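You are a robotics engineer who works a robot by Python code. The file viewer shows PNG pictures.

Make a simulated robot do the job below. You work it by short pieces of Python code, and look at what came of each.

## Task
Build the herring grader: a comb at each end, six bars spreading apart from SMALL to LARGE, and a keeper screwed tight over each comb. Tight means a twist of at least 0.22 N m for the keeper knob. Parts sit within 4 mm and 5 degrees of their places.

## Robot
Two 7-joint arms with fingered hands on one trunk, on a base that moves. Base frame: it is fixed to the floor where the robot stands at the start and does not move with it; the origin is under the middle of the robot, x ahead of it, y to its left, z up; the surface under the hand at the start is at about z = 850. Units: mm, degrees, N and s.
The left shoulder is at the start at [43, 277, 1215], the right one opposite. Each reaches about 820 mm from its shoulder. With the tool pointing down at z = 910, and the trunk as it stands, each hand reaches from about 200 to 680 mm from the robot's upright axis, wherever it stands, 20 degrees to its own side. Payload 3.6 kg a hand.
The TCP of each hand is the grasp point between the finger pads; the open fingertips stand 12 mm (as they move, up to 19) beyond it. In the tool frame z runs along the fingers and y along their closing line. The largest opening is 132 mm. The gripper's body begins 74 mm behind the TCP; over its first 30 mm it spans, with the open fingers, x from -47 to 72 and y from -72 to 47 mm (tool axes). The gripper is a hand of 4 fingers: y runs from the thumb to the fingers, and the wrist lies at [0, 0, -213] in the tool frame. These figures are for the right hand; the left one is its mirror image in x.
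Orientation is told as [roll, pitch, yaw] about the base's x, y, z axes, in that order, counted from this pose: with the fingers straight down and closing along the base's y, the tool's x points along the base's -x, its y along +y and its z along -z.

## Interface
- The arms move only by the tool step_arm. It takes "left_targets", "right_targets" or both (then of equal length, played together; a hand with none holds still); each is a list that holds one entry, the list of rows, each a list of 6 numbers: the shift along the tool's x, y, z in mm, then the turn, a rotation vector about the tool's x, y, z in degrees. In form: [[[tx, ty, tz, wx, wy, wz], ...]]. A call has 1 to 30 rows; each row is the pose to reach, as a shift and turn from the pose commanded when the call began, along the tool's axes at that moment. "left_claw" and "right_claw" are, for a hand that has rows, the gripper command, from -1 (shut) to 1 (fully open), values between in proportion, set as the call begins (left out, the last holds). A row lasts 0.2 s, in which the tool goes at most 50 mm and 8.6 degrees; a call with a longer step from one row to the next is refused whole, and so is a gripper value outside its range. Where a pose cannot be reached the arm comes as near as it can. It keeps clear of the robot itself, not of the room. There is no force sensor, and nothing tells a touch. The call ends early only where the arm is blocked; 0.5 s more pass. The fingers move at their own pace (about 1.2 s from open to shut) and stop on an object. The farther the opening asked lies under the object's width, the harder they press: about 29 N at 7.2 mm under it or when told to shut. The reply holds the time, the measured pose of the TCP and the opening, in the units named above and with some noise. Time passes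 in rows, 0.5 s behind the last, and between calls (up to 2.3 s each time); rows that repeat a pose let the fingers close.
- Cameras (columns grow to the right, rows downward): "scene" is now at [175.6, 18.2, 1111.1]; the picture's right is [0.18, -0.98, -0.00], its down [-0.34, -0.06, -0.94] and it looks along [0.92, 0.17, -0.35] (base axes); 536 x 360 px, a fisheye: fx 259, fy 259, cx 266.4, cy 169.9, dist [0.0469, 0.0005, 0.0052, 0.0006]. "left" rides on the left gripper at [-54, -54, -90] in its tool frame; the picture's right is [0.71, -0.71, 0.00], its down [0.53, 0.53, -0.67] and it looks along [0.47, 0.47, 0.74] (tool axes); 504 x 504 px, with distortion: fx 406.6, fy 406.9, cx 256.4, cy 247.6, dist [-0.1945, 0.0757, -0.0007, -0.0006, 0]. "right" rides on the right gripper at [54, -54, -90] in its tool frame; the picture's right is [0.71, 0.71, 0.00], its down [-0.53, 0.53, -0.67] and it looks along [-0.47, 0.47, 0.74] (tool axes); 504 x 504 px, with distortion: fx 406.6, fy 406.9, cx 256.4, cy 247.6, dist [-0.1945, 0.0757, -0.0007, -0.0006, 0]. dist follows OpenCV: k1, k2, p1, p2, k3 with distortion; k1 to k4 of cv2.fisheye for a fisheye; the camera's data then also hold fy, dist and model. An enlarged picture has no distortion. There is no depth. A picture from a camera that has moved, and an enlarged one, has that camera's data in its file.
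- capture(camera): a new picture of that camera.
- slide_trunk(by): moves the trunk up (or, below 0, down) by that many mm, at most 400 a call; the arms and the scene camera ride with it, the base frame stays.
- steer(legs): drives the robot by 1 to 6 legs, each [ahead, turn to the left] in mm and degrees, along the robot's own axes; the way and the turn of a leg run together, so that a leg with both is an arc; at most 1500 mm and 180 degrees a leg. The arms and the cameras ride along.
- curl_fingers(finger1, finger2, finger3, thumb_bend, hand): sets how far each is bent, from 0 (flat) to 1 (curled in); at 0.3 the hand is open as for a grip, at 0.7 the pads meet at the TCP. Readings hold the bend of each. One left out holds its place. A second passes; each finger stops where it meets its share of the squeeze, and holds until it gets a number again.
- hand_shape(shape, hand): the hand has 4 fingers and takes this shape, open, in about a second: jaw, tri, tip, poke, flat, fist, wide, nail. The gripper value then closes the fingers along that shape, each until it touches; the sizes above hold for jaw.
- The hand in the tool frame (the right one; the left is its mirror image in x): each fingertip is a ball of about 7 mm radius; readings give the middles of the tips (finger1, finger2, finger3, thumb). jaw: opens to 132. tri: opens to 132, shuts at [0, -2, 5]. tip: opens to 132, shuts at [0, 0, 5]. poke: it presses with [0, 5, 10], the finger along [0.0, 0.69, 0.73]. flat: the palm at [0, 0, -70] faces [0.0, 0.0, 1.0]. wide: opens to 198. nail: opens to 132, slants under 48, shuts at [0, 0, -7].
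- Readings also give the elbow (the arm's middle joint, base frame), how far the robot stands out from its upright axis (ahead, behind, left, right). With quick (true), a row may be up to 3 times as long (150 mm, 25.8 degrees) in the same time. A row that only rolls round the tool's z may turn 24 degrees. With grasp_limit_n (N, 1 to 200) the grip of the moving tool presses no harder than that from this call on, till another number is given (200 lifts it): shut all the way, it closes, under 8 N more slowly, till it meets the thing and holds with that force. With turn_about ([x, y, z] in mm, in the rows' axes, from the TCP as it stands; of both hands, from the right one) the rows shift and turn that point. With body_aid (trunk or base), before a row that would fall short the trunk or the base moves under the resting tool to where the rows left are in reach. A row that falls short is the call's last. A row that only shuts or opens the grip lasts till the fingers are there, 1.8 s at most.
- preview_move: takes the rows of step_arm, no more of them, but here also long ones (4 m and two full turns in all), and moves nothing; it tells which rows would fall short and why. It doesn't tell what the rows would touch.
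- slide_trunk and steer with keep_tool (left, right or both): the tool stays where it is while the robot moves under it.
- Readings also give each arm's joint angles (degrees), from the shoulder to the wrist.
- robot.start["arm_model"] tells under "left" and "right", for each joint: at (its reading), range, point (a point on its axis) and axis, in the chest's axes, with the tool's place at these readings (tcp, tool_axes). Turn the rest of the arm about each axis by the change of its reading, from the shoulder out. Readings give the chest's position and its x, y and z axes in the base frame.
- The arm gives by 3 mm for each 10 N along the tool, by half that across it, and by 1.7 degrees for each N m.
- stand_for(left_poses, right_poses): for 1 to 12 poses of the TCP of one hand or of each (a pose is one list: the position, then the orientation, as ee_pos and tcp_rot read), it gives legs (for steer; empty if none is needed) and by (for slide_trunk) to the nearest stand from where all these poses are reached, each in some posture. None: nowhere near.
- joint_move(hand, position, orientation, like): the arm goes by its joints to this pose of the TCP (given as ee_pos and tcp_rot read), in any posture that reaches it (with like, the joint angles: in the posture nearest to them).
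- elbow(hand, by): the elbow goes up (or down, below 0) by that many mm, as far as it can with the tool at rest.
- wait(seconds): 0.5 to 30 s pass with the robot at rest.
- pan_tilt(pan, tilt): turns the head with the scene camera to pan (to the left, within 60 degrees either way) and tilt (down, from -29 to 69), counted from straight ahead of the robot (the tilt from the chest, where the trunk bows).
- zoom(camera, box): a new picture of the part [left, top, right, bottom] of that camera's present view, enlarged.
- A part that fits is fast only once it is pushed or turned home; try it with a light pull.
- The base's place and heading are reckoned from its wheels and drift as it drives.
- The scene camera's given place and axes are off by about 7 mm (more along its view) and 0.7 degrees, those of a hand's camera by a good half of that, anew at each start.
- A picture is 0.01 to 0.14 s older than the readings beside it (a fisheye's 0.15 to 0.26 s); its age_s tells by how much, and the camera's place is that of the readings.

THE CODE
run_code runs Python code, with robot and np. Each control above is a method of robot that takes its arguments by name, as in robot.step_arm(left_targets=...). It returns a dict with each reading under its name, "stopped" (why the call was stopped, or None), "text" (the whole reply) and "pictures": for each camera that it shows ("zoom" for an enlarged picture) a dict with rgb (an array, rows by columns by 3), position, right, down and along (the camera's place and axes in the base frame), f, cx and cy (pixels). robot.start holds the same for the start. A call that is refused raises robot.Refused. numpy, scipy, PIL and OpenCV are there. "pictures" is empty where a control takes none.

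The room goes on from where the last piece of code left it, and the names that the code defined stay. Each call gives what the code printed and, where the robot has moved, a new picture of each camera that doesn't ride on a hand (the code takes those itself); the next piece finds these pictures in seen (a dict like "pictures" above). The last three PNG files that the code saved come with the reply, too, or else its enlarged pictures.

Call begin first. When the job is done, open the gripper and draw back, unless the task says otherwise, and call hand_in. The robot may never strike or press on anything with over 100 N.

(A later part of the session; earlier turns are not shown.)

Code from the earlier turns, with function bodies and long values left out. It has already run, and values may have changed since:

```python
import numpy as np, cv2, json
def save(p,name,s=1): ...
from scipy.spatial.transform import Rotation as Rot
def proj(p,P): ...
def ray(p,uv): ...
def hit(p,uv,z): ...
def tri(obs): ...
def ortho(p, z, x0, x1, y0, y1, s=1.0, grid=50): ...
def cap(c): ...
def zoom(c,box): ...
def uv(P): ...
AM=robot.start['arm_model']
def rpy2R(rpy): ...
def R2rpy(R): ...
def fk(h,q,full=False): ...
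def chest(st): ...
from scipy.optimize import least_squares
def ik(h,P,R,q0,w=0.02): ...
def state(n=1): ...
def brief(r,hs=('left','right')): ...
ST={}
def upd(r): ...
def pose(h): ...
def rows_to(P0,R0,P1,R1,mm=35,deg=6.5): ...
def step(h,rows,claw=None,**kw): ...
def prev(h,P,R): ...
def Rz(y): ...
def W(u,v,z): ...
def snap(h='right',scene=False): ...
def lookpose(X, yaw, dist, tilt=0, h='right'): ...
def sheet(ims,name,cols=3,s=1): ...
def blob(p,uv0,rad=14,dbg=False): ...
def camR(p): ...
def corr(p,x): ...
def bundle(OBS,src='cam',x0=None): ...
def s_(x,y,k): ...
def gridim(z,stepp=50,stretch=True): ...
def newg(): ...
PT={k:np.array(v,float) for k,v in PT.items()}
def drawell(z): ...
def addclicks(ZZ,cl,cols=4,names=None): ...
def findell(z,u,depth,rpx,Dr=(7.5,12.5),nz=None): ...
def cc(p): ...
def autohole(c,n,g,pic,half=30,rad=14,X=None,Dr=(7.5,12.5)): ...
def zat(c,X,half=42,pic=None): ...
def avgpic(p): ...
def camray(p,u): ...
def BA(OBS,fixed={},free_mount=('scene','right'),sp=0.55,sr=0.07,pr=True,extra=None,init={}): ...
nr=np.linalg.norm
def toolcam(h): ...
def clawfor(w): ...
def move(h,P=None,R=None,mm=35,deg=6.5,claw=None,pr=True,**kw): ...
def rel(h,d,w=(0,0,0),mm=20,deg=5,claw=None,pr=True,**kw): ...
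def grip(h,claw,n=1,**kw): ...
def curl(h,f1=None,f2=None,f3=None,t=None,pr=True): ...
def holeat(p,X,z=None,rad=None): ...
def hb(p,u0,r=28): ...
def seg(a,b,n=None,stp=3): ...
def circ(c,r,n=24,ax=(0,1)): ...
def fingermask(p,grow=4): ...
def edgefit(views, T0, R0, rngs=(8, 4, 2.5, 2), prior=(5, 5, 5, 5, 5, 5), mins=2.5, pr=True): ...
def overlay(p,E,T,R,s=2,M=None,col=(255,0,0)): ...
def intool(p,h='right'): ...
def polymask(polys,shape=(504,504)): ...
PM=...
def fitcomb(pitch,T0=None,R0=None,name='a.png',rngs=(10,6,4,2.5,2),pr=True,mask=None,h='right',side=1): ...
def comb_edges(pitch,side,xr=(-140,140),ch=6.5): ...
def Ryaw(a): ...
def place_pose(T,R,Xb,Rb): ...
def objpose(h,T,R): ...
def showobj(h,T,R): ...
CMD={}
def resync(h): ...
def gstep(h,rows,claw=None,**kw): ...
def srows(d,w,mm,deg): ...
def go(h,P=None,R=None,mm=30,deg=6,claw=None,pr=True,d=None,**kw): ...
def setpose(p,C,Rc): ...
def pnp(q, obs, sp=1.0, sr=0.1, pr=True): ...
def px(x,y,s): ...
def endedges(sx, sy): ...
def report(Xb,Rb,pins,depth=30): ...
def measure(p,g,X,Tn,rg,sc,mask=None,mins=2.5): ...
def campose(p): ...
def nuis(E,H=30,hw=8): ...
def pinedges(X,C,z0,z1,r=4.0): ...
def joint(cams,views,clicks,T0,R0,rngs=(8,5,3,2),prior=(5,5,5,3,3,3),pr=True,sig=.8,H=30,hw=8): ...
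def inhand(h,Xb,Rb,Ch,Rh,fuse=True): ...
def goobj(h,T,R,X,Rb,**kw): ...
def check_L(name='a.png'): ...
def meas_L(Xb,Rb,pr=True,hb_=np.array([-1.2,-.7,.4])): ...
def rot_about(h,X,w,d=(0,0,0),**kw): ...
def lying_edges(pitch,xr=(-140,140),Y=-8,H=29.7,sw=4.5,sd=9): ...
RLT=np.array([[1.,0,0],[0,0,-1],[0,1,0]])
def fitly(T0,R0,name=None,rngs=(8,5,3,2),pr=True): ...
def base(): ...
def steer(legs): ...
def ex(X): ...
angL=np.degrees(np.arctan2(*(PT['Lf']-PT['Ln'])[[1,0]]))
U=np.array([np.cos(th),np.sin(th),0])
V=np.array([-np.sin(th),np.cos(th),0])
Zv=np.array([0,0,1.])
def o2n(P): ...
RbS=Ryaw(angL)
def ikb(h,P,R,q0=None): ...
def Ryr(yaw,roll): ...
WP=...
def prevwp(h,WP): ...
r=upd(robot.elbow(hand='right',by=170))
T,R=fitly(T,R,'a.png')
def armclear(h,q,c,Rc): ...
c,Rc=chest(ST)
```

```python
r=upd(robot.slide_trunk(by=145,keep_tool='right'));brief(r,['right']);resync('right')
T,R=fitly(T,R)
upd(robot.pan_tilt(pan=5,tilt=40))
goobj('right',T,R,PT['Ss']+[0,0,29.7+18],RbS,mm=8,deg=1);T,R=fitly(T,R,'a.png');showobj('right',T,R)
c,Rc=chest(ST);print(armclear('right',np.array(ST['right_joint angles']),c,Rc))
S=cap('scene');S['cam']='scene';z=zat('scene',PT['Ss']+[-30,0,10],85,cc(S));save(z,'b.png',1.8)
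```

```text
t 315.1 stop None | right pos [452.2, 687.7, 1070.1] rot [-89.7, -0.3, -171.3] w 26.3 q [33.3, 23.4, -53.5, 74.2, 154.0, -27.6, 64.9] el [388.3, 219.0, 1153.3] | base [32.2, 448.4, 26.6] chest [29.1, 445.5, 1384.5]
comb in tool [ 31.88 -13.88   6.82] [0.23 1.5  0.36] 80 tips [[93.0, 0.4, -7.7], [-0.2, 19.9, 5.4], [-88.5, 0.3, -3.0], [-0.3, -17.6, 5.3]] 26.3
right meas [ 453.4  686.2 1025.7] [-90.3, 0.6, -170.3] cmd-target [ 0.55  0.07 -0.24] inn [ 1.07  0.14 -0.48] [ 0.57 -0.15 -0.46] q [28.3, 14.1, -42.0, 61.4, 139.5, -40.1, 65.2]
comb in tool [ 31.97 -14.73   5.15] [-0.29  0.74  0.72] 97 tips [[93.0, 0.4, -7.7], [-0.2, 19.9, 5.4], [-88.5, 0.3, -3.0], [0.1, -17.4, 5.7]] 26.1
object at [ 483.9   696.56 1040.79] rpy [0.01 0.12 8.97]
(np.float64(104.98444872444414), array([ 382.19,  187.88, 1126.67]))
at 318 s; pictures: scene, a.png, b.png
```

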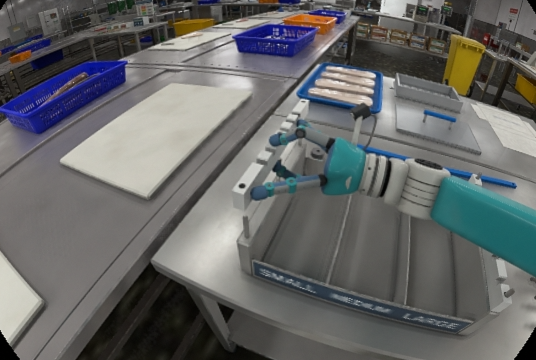

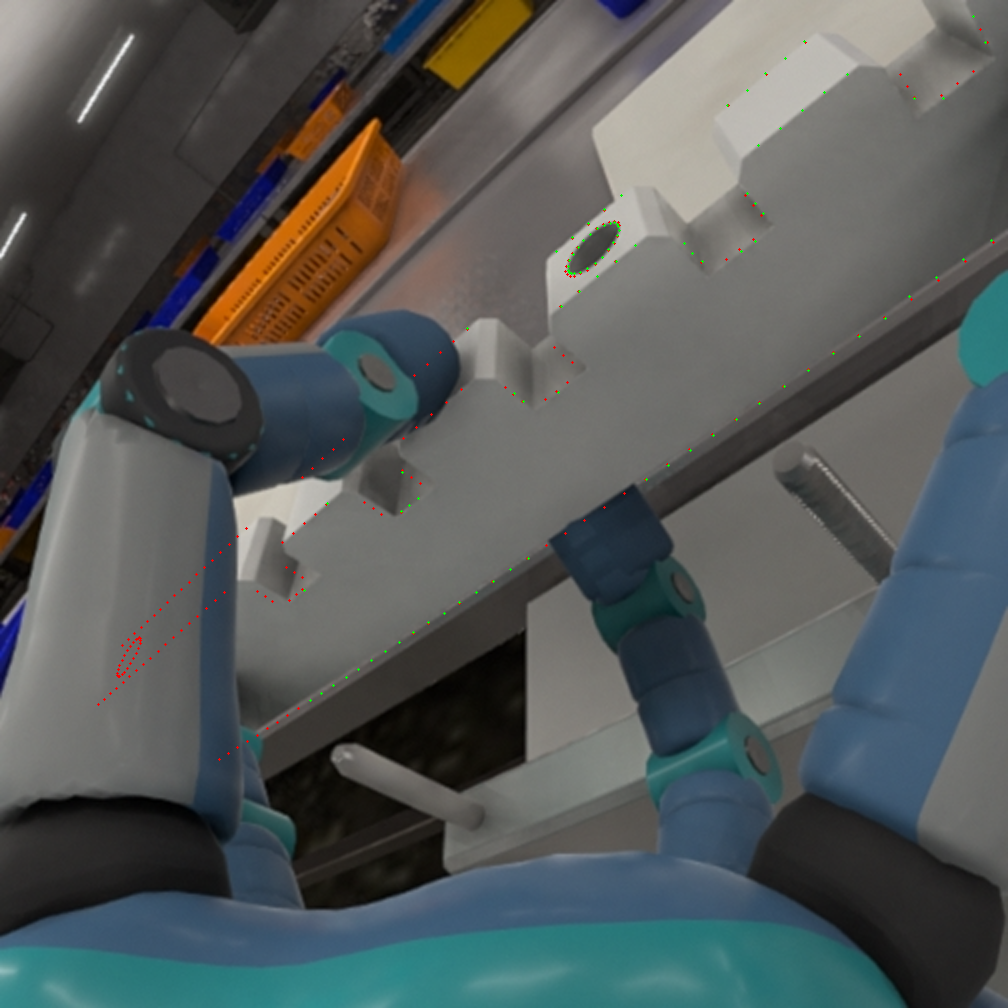

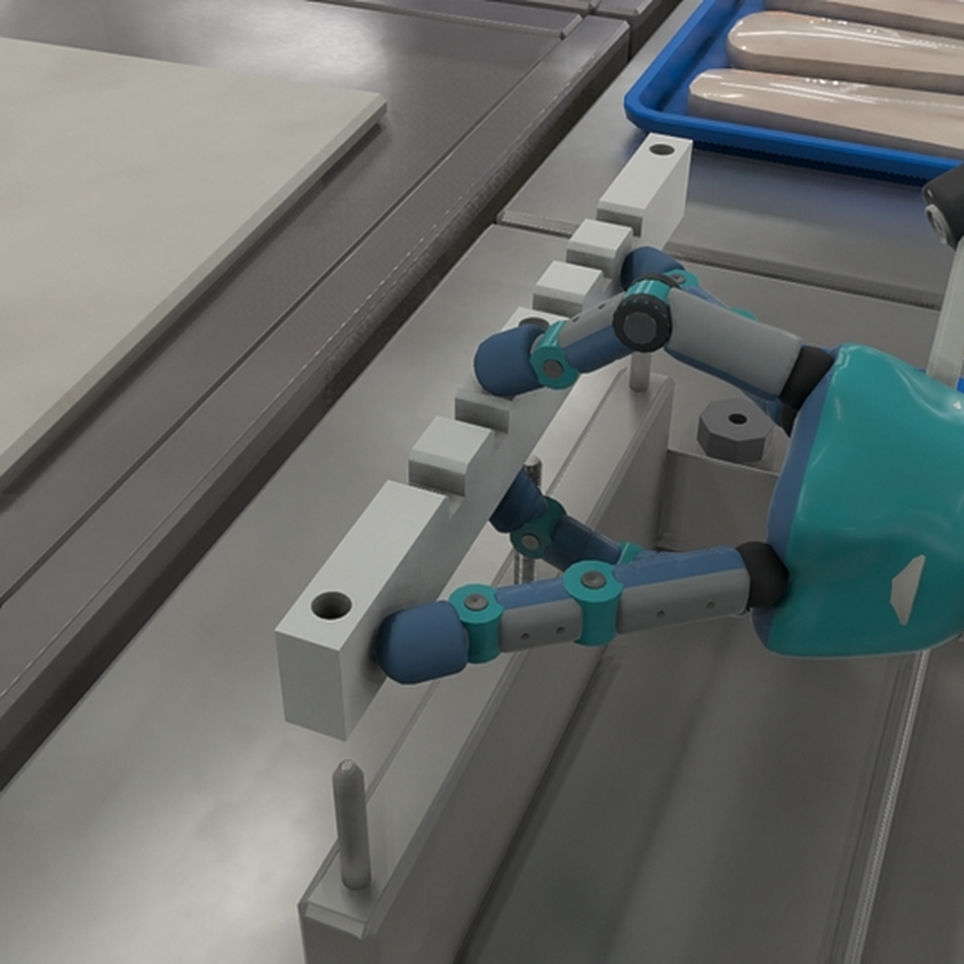

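```python
p=snap();Cs_,Rs_=campose(z);Ch,Rh=campose(p)
zh=zoom('right',[240,60,480,300]);zh['cam']='right'
def gray(p): return np.asarray(p['rgb']).astype(float).mean(2)
EhN=comb_edges(30,-1,(-70,45));EhN[EhN[:,2]<-29,2]=-29.95
EsN=np.vstack([endedges(-1,-1),circ([128,0,0],4.65),seg([140,-7,0],[140,7,0],stp=2)]+[seg([a_,y,0],[b_,y,0]) for y in(-8,8) for a_,b_ in[(84,138),(-112,-84),(-67,-53),(23,37),(53,67)]])
EsN=EsN[~((EsN[:,2]<-29)&(EsN[:,0]>-112))]
Fs=np.vstack([pinedges(PT['Sn'],Cs_,945,978),pinedges(PT['Sf'],Cs_,943,950)])
def measS(z,p,zh,clicks,Xb,Rb,Fh=None,cs=None):
    Cs_,Rs_=campose(z);Ch,Rh=campose(p)
    cams={'s':(Cs_,Rs_,1.2,.12) if cs is None else cs,'h':(Ch,Rh,.9,.12)}
    views=[dict(cam='h',p=p,E=EhN,mask=fingermask(p)|PM,sc=1),dict(cam='h',p=zh,E=EhN,F=Fh,mask=fingermask(zh),sc=2),dict(cam='s',p=z,E=EsN,F=Fs,mask=fingermask(z),sc=1)]
    Xb2,Rb2,cp,ims=joint(cams,views,clicks,Xb,Rb);report(Xb2,Rb2,['Sn','Ss','Sf'],29.7);sheet(ims,'a.png',3);return Xb2,Rb2,cp
clicks=[('h',p,PT['Ss'],px(789,460,2)),('h',p,PT['Sn'],px(341,754,2)),('s',z,PT['Sn'],px(347,763,1.8)),('s',z,PT['Ss'],px(532,460,1.8))]
Xb2,Rb2,cp=measS(z,p,zh,clicks,*objpose('right',T,R))
z2=zoom('right',[355,190,440,275]);z3=zoom('right',[130,335,215,420]);sheet([gridim(z2),gridim(z3)],'b.png',2)
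```

```text
39 mount [ 54.65 -55.41 -91.13] [-39.75 -16.56  42.89]
['hE n76 0.32', 'hE n63 0.27', 'sE n184 0.07', 'sF n37 0.15'] clk [ 2.53 -1.04 -3.31  0.99 -0.46  2.56 -2.64  0.72]
 obj dx [-0.58  2.03  0.71 -0.4  -0.35 -0.58] sd [0.12 0.19 0.17 0.22 0.09 0.08]
 cam s [-0.82 -0.64  1.2   0.03  0.08 -0.03]
 cam h [ 0.18  1.38  0.23 -0.01  0.28  0.28]
 nuis [ 0.35  1.54 -0.19  0.18  0.    0.37  1.68 -0.13  0.28 -0.    0.03 -0.12 -0.16 -0.26 -0.05]
rpy [-0.39 -0.23  8.38]
Sn hole-pin [ 0.66  0.46 24.82]
Ss hole-pin [ 0.75 -0.15 19.28]
Sf hole-pin [ 0.84 -0.77 25.85]
at 318 s; pictures: a.png, b.png
```

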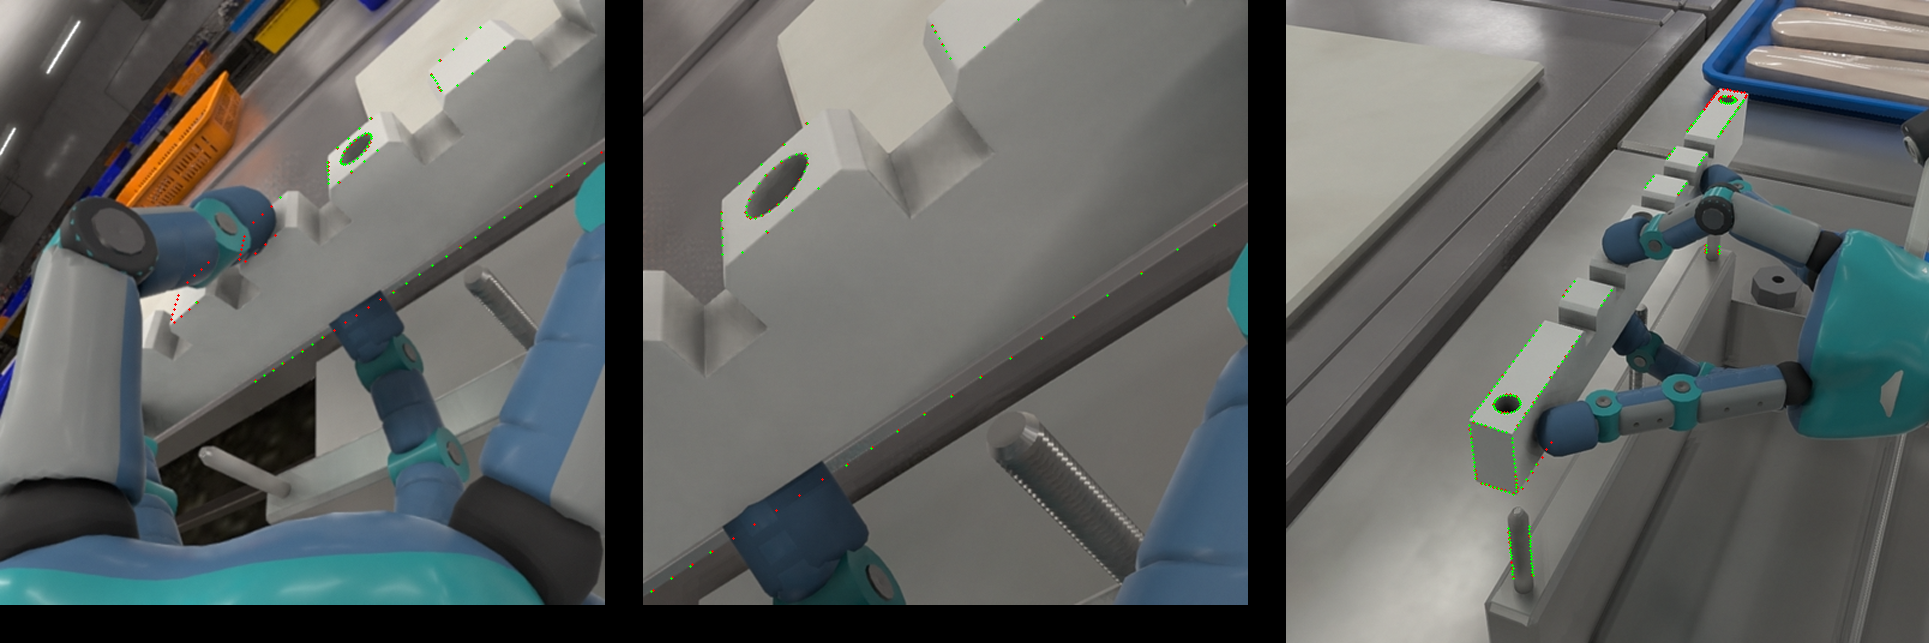

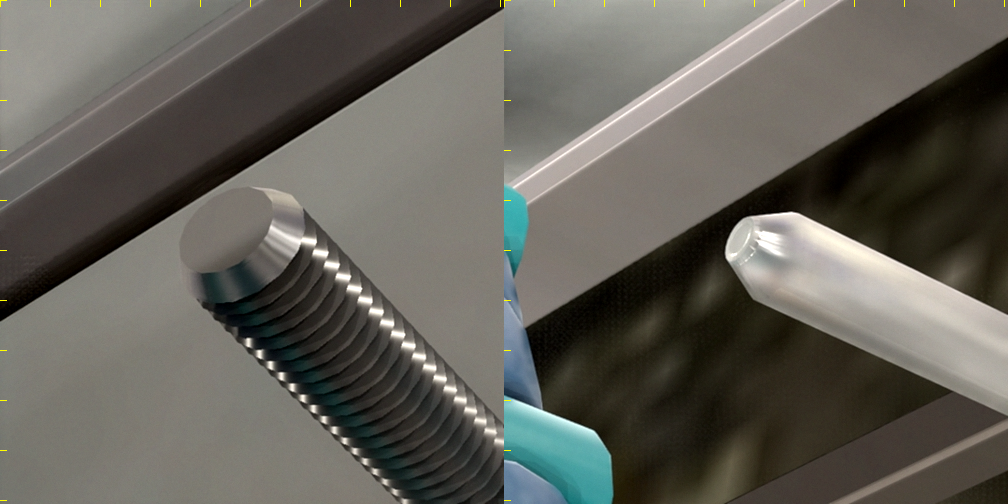

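```python
z2['cam']=z3['cam']='right'
EhN0=EhN.copy();EhN=EhN[EhN[:,2]>-1]
clicks=[('h',z2,PT['Ss'],np.array([226,230.])),('h',z3,PT['Sn'],np.array([235,240.])),('s',z,PT['Sn'],px(347,763,1.8)),('s',z,PT['Ss'],px(532,460,1.8))]
Xb2,Rb2,cp=measS(z,p,zh,clicks,Xb2,Rb2)
T,R=inhand('right',Xb2,Rb2,*cp['h']);print(T,np.degrees(Rot.from_matrix(R@RLT.T).as_rotvec()))
def correct(h,Xb,Rb,Xt,Rt,g=1.0,**kw):
    Rr=Rot.from_rotvec(Rot.from_matrix(Rt@Rb.T).as_rotvec()*g).as_matrix();c=CMD[h];d=np.array(Xt)-Xb;d[:2]*=g
    return go(h,Xb+d+Rr@(c['P']-Xb),Rr@c['R'],**kw)
correct('right',Xb2,Rb2,PT['Ss']+[0,0,29.7+10],RbS,.8,mm=4)
def lookS():
    S=cap('scene');S['cam']='scene';z=zat('scene',PT['Ss']+[-30,0,10],85,cc(S));p=snap();zh=zoom('right',[240,60,480,300]);zh['cam']='right';pc=cc(avgpic(p))
    z2=zat('right',PT['Ss'],42,pc);z3=zat('right',PT['Sn'],42,pc);z4=zat('scene',PT['Sn']+[0,0,10],25,cc(S))
    sheet([gridim(z2),gridim(z3),gridim(z4)],'b.png',3);return z,p,zh,z2,z3,z4
z,p,zh,z2,z3,z4=lookS()
```

```text
['hE n54 0.31', 'hE n46 0.26', 'sE n185 0.01', 'sF n38 0.01'] clk [ 0.5  -0.08 -0.69 -0.03 -0.31  1.79 -2.06 -0.25]
 obj dx [-0.23  0.15 -0.45  0.85  0.07  0.1 ] sd [0.08 0.19 0.15 0.22 0.09 0.08]
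 cam s [-0.51 -0.52  0.45  0.03  0.08  0.01]
 cam h [-0.38  1.01  0.09 -0.05  0.13  0.07]
 nuis [-0.01  0.   -0.21  0.21  0.    0.03  0.   -0.17  0.31 -0.   -0.03 -0.07 -0.18 -0.06 -0.05]
rpy [ 0.46 -0.16  8.48]
Sn hole-pin [ 0.34  0.78 24.53]
Ss hole-pin [ 0.4   0.39 18.83]
Sf hole-pin [ 0.46 -0.01 25.25]
true tool - cmd [-0.33  1.03  0.53] [ 0.22  0.02 -0.01]
[ 31.86 -14.28   6.14] [0.16 1.41 0.34]
right meas [ 452.8  687.6 1020.1] [-89.9, 0.4, -169.9] cmd-target [0.08 0.28 0.58] inn [0.35 1.28 2.63] [ 0.2  -0.01  0.05] q [28.7, 13.3, -41.7, 59.0, 139.6, -41.6, 64.2]
40 mount [ 53.8  -54.77 -90.26] [-39.68 -16.47  42.75]
at 320 s; pictures: scene, a.png, b.png
```

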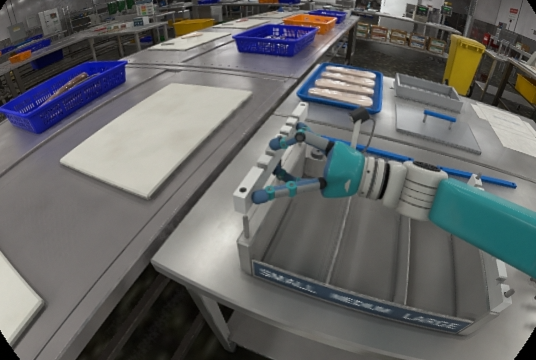

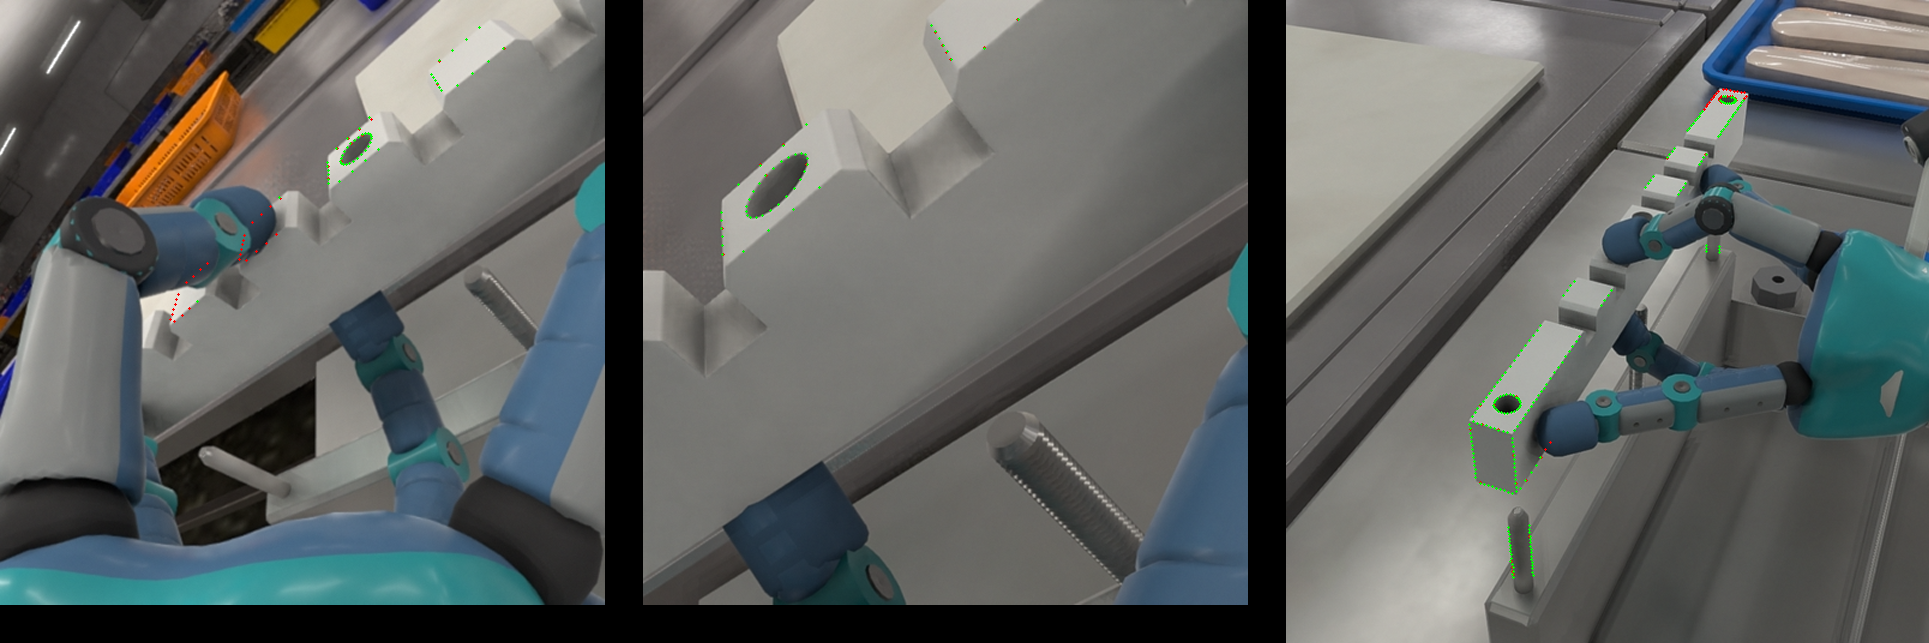

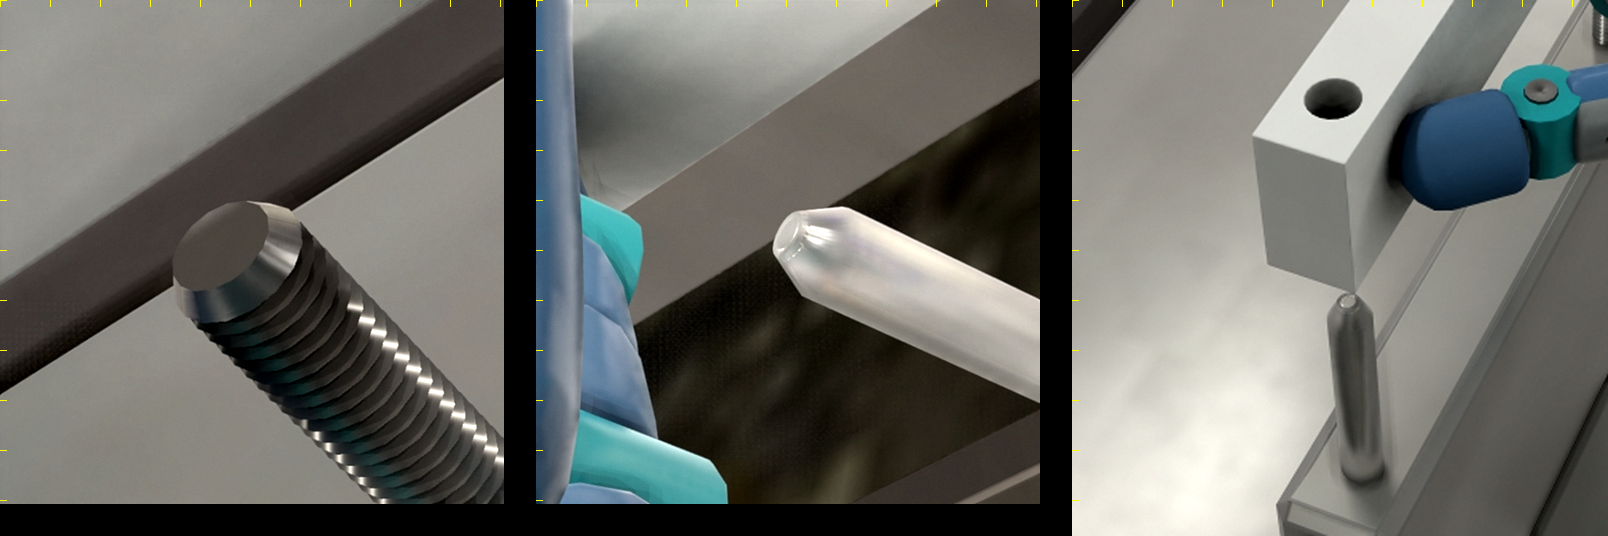

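```python
EhN=EhN0
clicks=[('h',z2,PT['Ss'],np.array([220.5,246.])),('h',z3,PT['Sn'],np.array([789.-536,234.])),('s',z4,PT['Sn'],np.array([1348.5-1072,301]))]
Xb2,Rb2,cp=measS(z,p,zh,clicks,*objpose('right',T,R),cs=(*cp['s'],.4,.05))
T,R=inhand('right',Xb2,Rb2,*cp['h'],fuse=False);print(T,np.degrees(Rot.from_matrix(R@RLT.T).as_rotvec()))
```

```text
['hE n75 0.29', 'hE n62 0.31', 'sE n190 0.01', 'sF n33 0.14'] clk [ 0.94  0.31 -1.3  -0.92 -0.81  0.83]
 obj dx [ 0.42 -0.25 -0.31  0.1  -0.03  0.1 ] sd [0.07 0.14 0.12 0.2  0.06 0.05]
 cam s [ 0.24  0.29  0.35  0.02  0.04 -0.06]
 cam h [ 1.22 -0.69 -0.63 -0.05  0.1   0.07]
 nuis [-0.08 -0.26 -0.22  0.21 -0.   -0.03 -0.19 -0.17  0.3  -0.   -0.04 -0.08 -0.18 -0.04 -0.07]
rpy [ 0.17 -0.09  8.79]
Sn hole-pin [ 1.11  0.42 17.9 ]
Ss hole-pin [ 1.07  0.7  12.06]
Sf hole-pin [ 1.03  0.97 18.33]
true tool - cmd [0.77 0.77 1.68] [ 0.18 -0.08  0.16]
[ 31.86 -14.3    6.13] [0.22 1.44 0.39]
at 320 s; pictures: a.png
```

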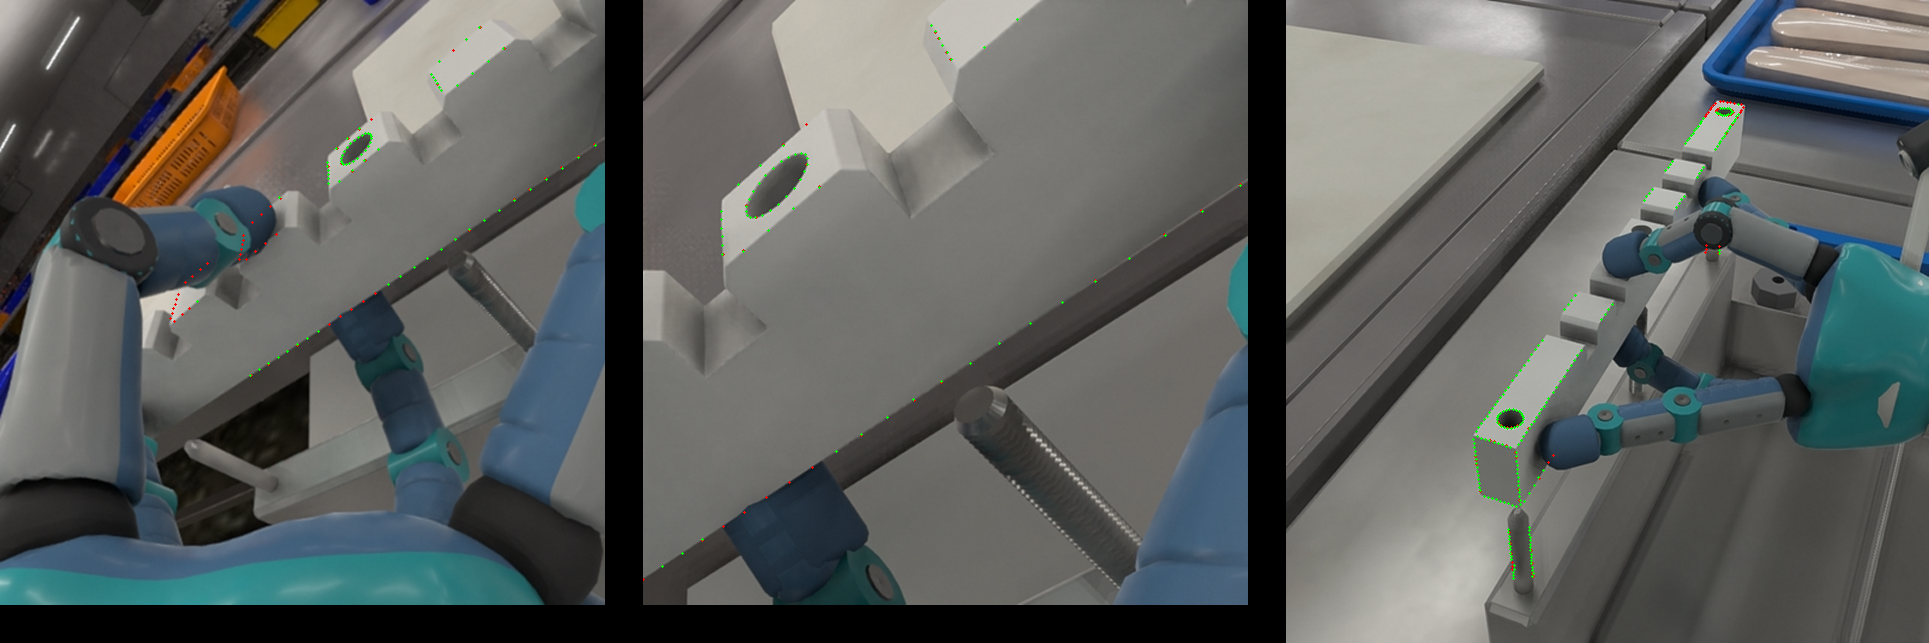

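```python
go('right',d=[-.6,-.4,-8],mm=3)
CMD['right']['contact']=True
go('right',d=[0,0,-7],mm=1.5)
T1,R1=fitly(T,R,rngs=(5,3,2));showobj('right',T1,R1)
S=cap('scene');S['cam']='scene';z=zat('scene',PT['Ss']+[-30,0,10],85,cc(S));p=snap();sheet([p,z],'a.png',2,1.7)
```

```text
right meas [ 452.7  685.8 1012.2] [-89.9, 0.4, -169.9] cmd-target [ 0.14 -0.07  0.4 ] inn [ 0.77 -0.4   2.15] [ 0.13 -0.    0.03] q [28.5, 12.3, -41.1, 56.8, 139.7, -42.9, 62.7]
right meas [ 454.   685.3 1004.4] [-89.9, 0.4, -169.9] cmd-target [0. 0. 0.] inn [ 1.93 -0.83  0.95] [ 0.09 -0.    0.02] q [28.6, 11.4, -40.4, 54.4, 139.9, -44.3, 61.2]
comb in tool [ 32.06 -14.58   5.68] [-0.05  1.67  0.5 ] 100 tips [[93.0, 0.4, -7.7], [-0.2, 19.9, 5.4], [-88.5, 0.3, -3.0], [0.1, -17.4, 5.7]] 26.1
object at [ 484.47  696.52 1019.19] rpy [-0.15  0.1   8.43]
41 mount [ 51.16 -54.68 -91.41] [-39.64 -16.35  42.9 ]
at 323 s; pictures: scene, a.png
```

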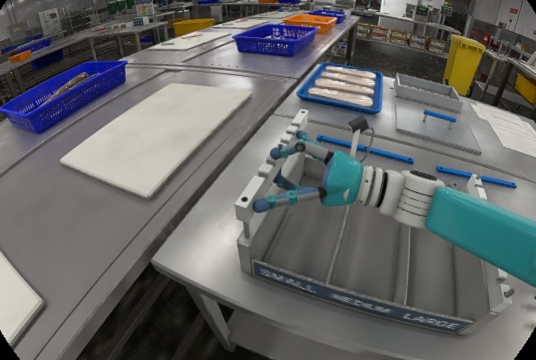

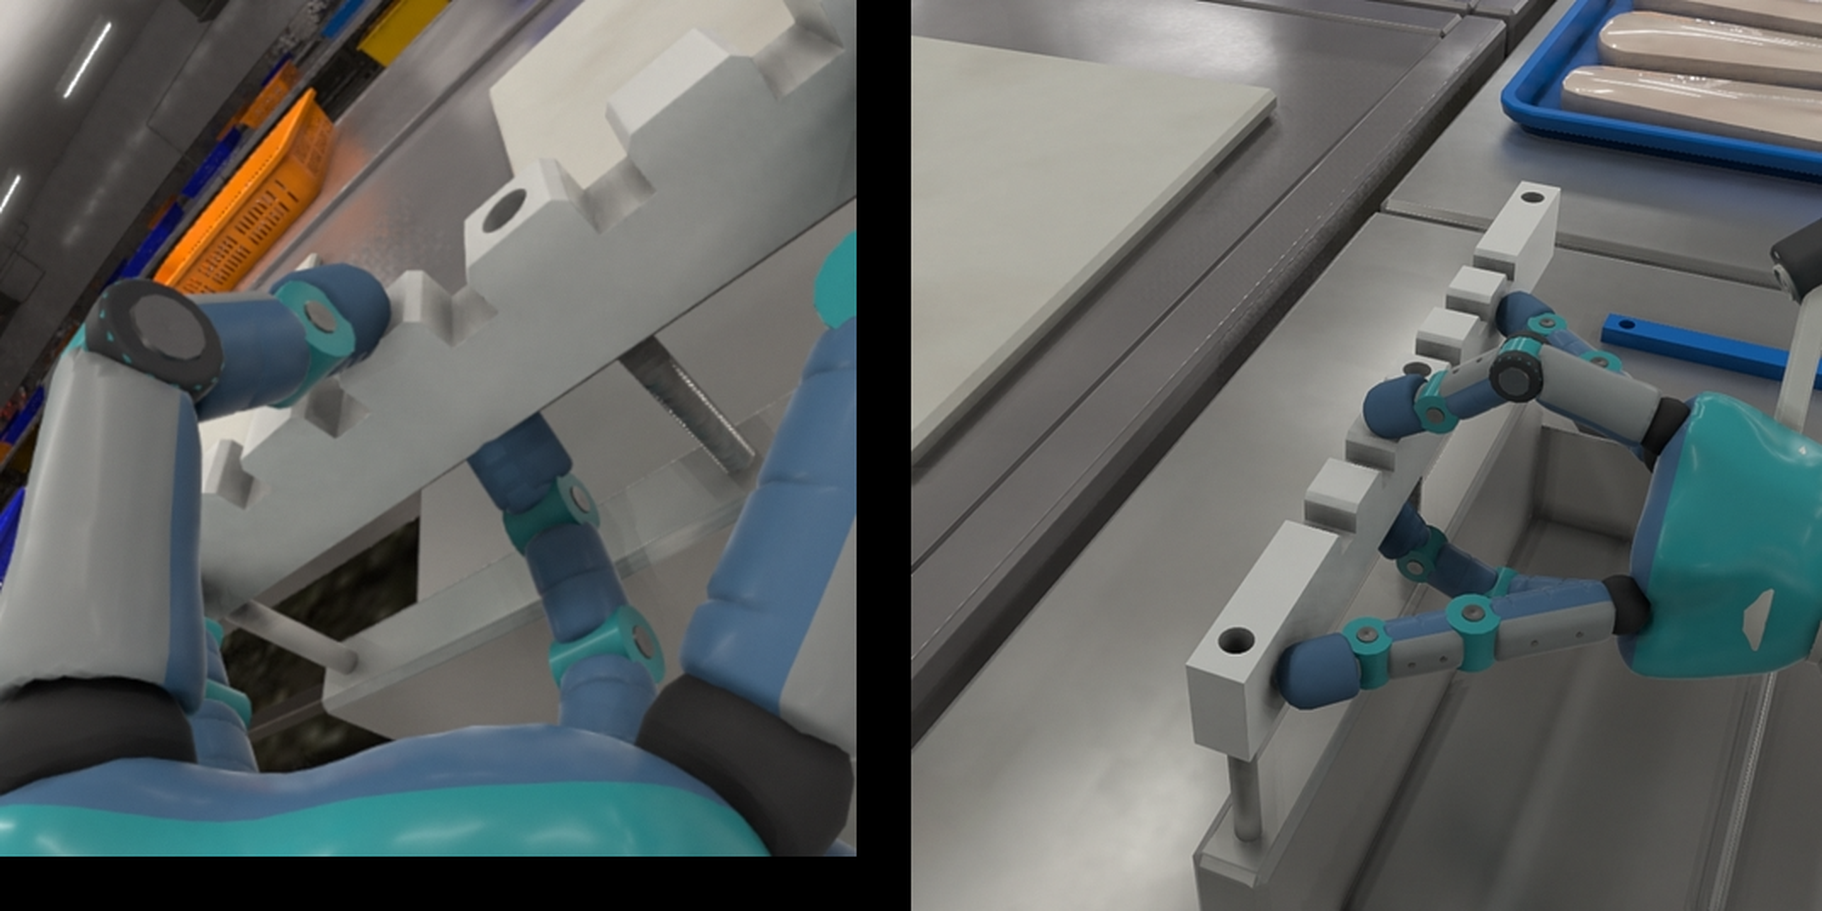

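```python
for dz in (8,8):
    go('right',d=[0,0,-dz],mm=2);T1,R1=fitly(T,R,rngs=(5,3,2));showobj('right',T1,R1)
    if nr(T1-T)>2.5: break
S=cap('scene');S['cam']='scene';z=zat('scene',PT['Ss']+[-30,0,-10],60,cc(S));p=snap();sheet([p,z],'a.png',2,1.7)
```

```text
right meas [454.4 685.6 996.4] [-89.9, 0.4, -169.9] cmd-target [0. 0. 0.] inn [ 2.33 -0.53  0.95] [ 0.09 -0.    0.02] q [28.8, 10.2, -39.7, 51.5, 140.1, -45.9, 59.5]
comb in tool [ 32.24 -14.16   6.72] [0.19 1.43 0.43] 96 tips [[93.0, 0.4, -7.7], [-0.2, 19.9, 5.4], [-88.5, 0.3, -3.0], [0.1, -17.4, 5.7]] 26.1
object at [ 484.87  697.87 1010.77] rpy [0.1  0.03 8.67]
right meas [453.3 684.9 988.9] [-89.9, 0.4, -169.9] cmd-target [0. 0. 0.] inn [ 1.23 -1.23  1.45] [ 0.09 -0.    0.02] q [29.1, 9.2, -39.0, 48.8, 140.2, -47.4, 58.0]
comb in tool [ 32.21 -14.14   6.76] [0.2  1.61 0.32] 94 tips [[93.0, 0.4, -7.7], [-0.2, 19.9, 5.4], [-88.5, 0.3, -3.0], [0.1, -17.4, 5.7]] 26.1
object at [ 483.72  697.21 1003.26] rpy [ 0.11 -0.08  8.49]
42 mount [ 53.05 -55.47 -91.65] [-39.71 -16.44  42.75]
at 326 s; pictures: scene, a.png
```

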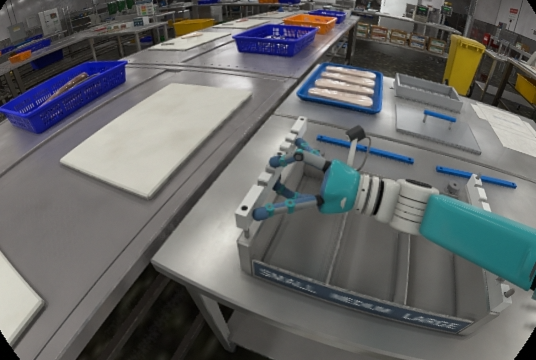

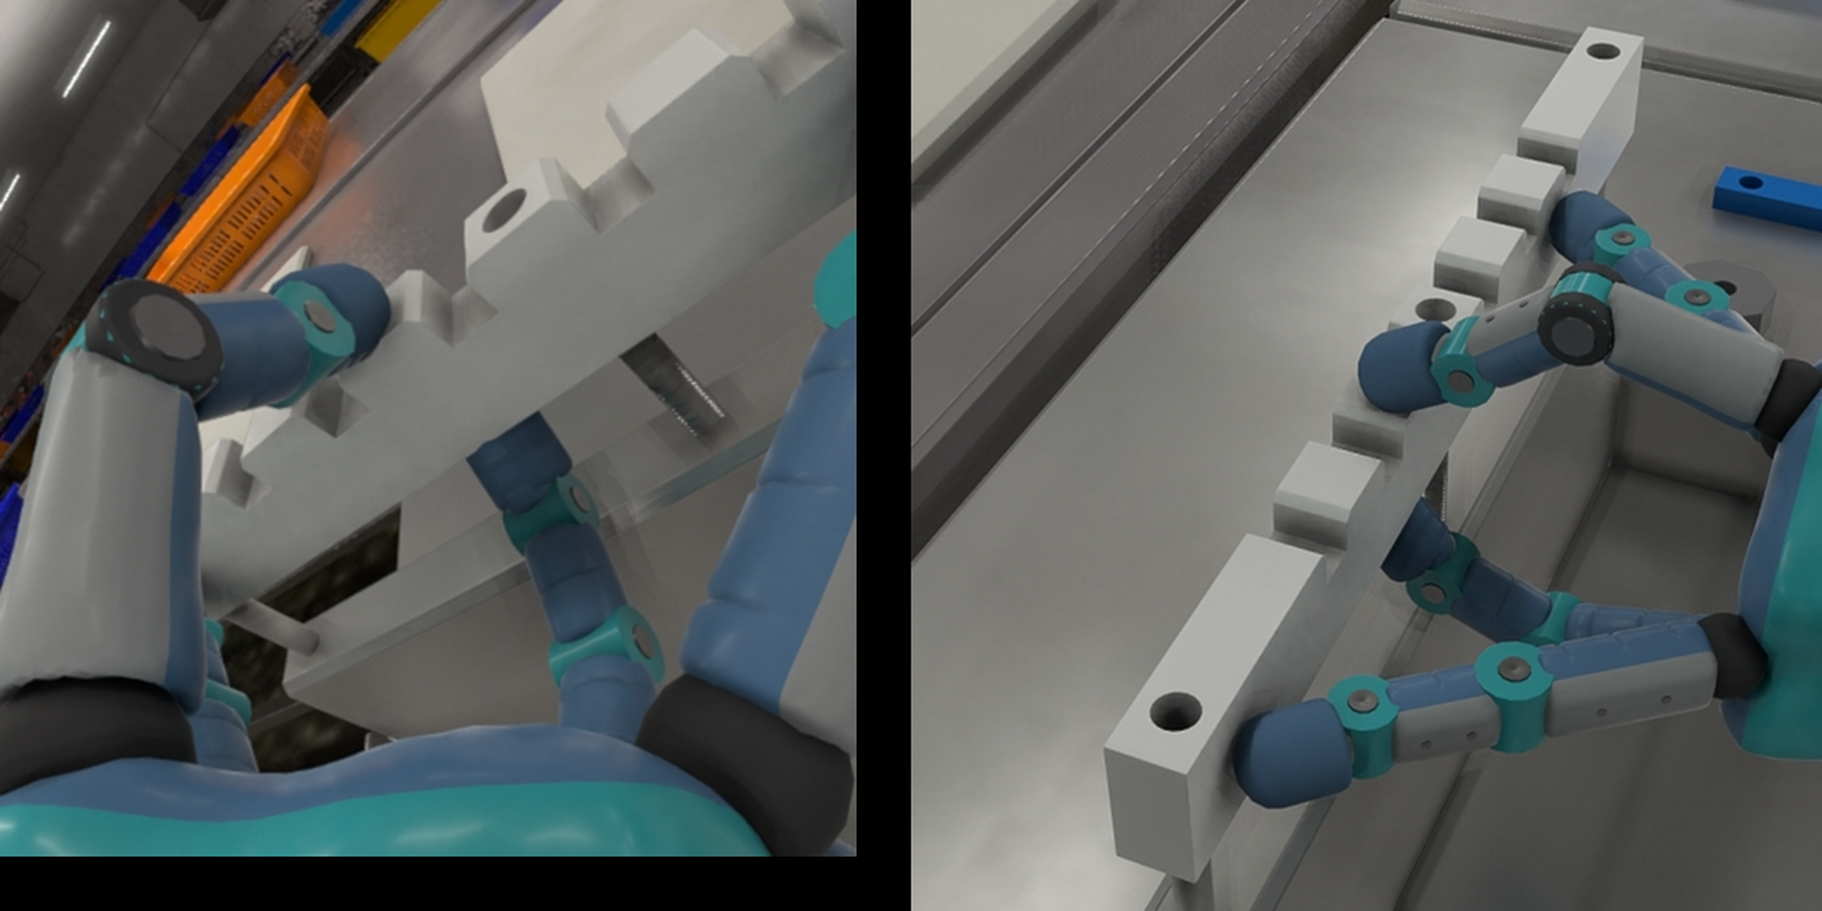

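```python
grip('right',clawfor(38))
go('right',d=-6*V+[0,0,-4],mm=2)
go('right',d=-25*V,mm=4)
CMD['right']['contact']=False
S=cap('scene');S['cam']='scene';z=zat('scene',PT['Ss']+[-30,0,-20],60,cc(S));p=snap();sheet([p,z],'a.png',2,1.7)
```

```text
grip [453.2 684.1 988. ] [-89.9, 0.5, -169.9] w 40.7 [[95.9, 0.5, -9.1], [-0.1, 29.3, 4.8], [-93.7, -0.3, -8.2], [-0.1, -24.3, 6.1]]
right meas [455.  680.6 984.8] [-89.9, 0.5, -169.9] cmd-target [0. 0. 0.] inn [2.03 0.4  1.35] [ 0.11 -0.1   0.02] q [28.9, 9.2, -38.5, 47.7, 140.3, -48.6, 57.1]
right meas [456.7 656.1 983.4] [-89.9, 0.5, -169.9] cmd-target [0. 0. 0.] inn [-0.04  0.62 -0.05] [ 0.11 -0.1   0.02] q [26.1, 12.7, -38.4, 52.6, 139.8, -48.7, 58.6]
43 mount [ 53.04 -55.18 -91.12] [-39.66 -16.45  42.81]
at 331 s; pictures: scene, a.png
```

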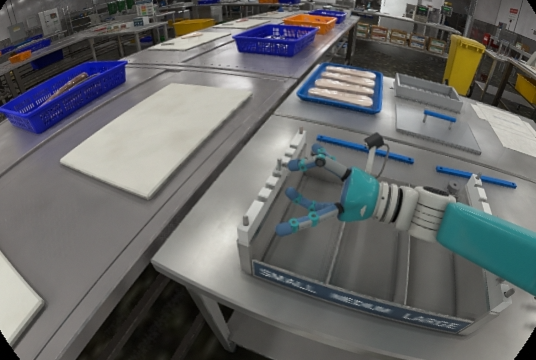

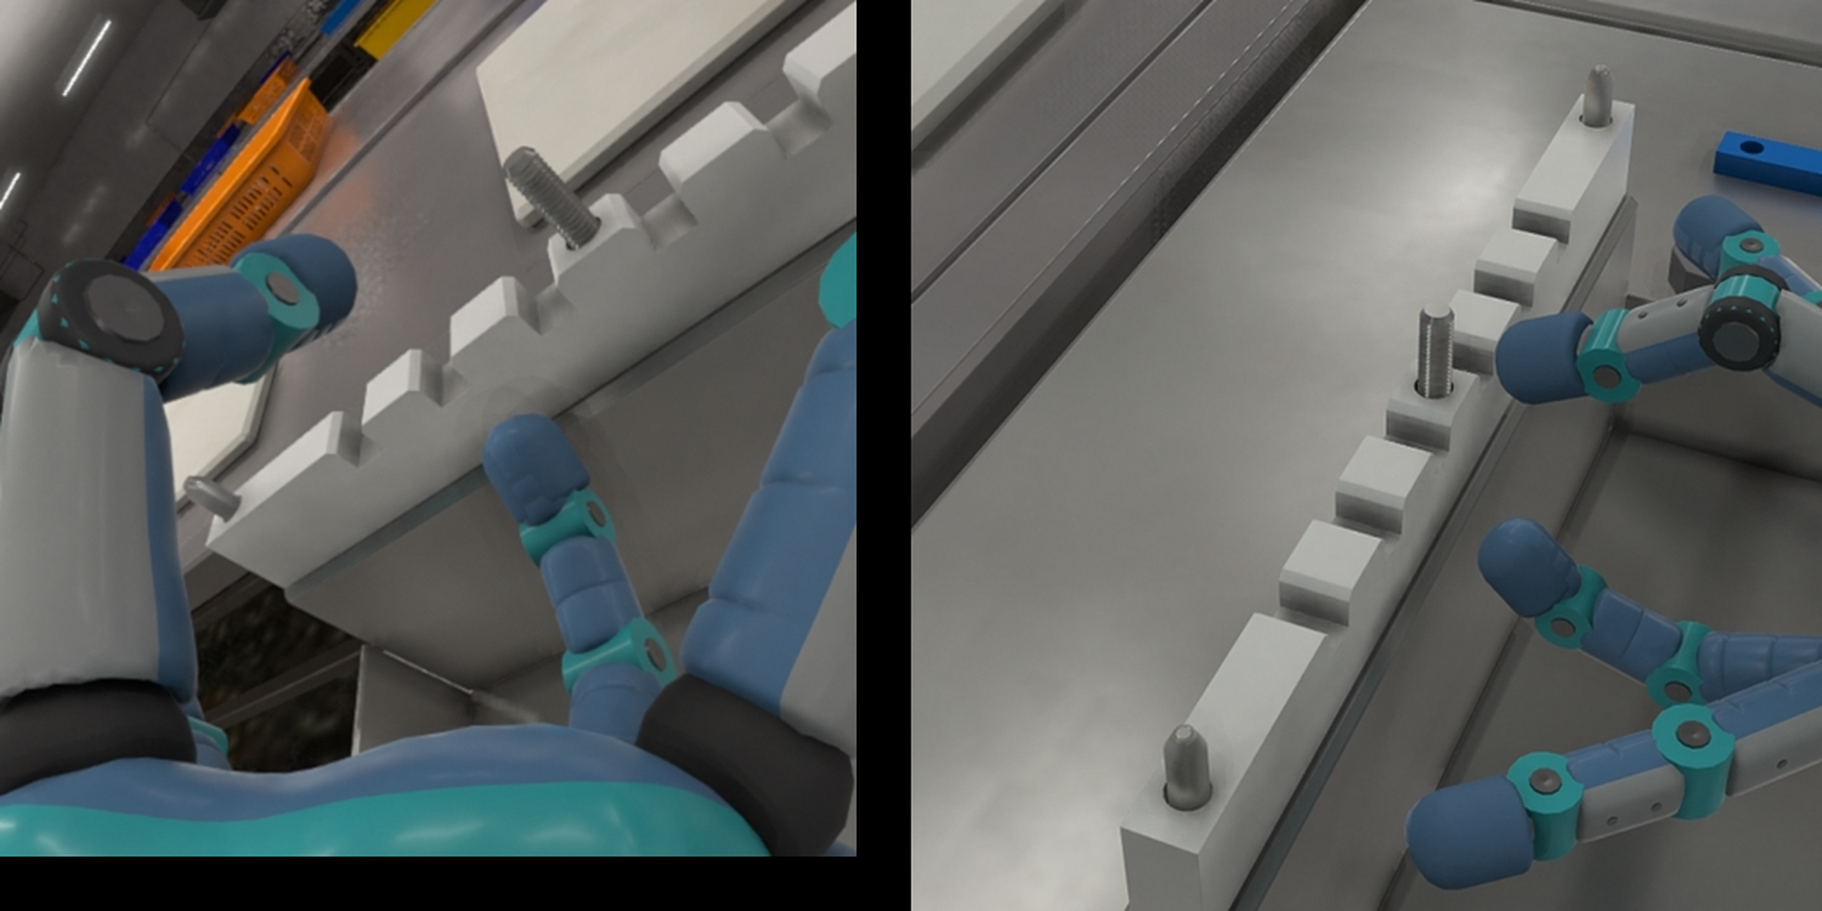

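```python
go('right',d=[0,0,120],mm=25,pr=False)
go('right',W(570,450,1100),Ryr(-145,45),pr=False)
go('right',W(580,330,1090),Ryr(-100,0))
r=upd(robot.slide_trunk(by=-140,keep_tool='right'));brief(r,['right']);resync('right')
upd(robot.hand_shape(shape='jaw',hand='right'))
Z=[]
for X,yaw in [(W(560,30,880),angL),(W(560,-300,880),angL)]:
    P,R_=lookpose(X,yaw,330,25);go('right',P,R_);p=snap();p['g']=newg();Z.append(p)
def orthoUV(p,z,u0,u1,v0,v1,s=1.0,grid=50):
    q=dict(p);Rr=np.array([U,V,Zv])
    for k in ('position','right','down','along'): q[k]=Rr@np.asarray(p[k])
    return ortho(q,z,u0,u1,v0,v1,s,grid)
sheet([orthoUV(cc(avgpic(p)),880,400,720,-400,140,2,50) for p in Z],'a.png',1)
upd(robot.pan_tilt(pan=-55,tilt=25));S=cap('scene');S['cam']='scene';save(zat('scene',W(500,20,875),45,cc(S)),'b.png',1.6)
```

```text
right meas [ 525.6  413.2 1089.5] [0.1, 0.2, -100.1] cmd-target [ 0.84 -0.17 -0.22] inn [ 1.91 -0.38 -0.5 ] [ 0.18 -0.13 -0.1 ] q [76.1, 60.6, -88.4, 107.8, 85.5, -69.9, 100.0]
t 341.1 stop None | right pos [525.6, 413.1, 1089.7] rot [0.1, 0.3, -100.2] w 37.2 q [90.4, 67.9, -82.0, 111.0, 101.2, -82.3, 97.6] el [482.1, 128.3, 1337.3] | base [32.2, 448.4, 26.6] chest [31.1, 445.7, 1246.2]
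right meas [ 485.   103.7 1083.6] [-18.6, 17.4, -38.8] cmd-target [-0.72 -0.5   1.66] inn [-0.97 -0.67  2.23] [-0.25  0.22  0.46] q [68.7, 108.6, -79.7, 109.0, 116.6, -96.0, -14.2]
44 mount [ 55.34 -54.71 -91.44] [-39.91 -16.47  42.98]
right meas [ 536.  -216.6 1082.2] [-18.2, 17.4, -39.2] cmd-target [0.22 3.38 0.53] inn [0.34 5.26 0.83] [ 0.04 -0.02 -0.06] q [54.0, 87.6, -88.5, 10.1, 109.3, -105.2, -95.4]
45 mount [ 54.2  -55.23 -90.16] [-39.73 -16.46  42.97]
at 350 s; pictures: scene, a.png, b.png
```

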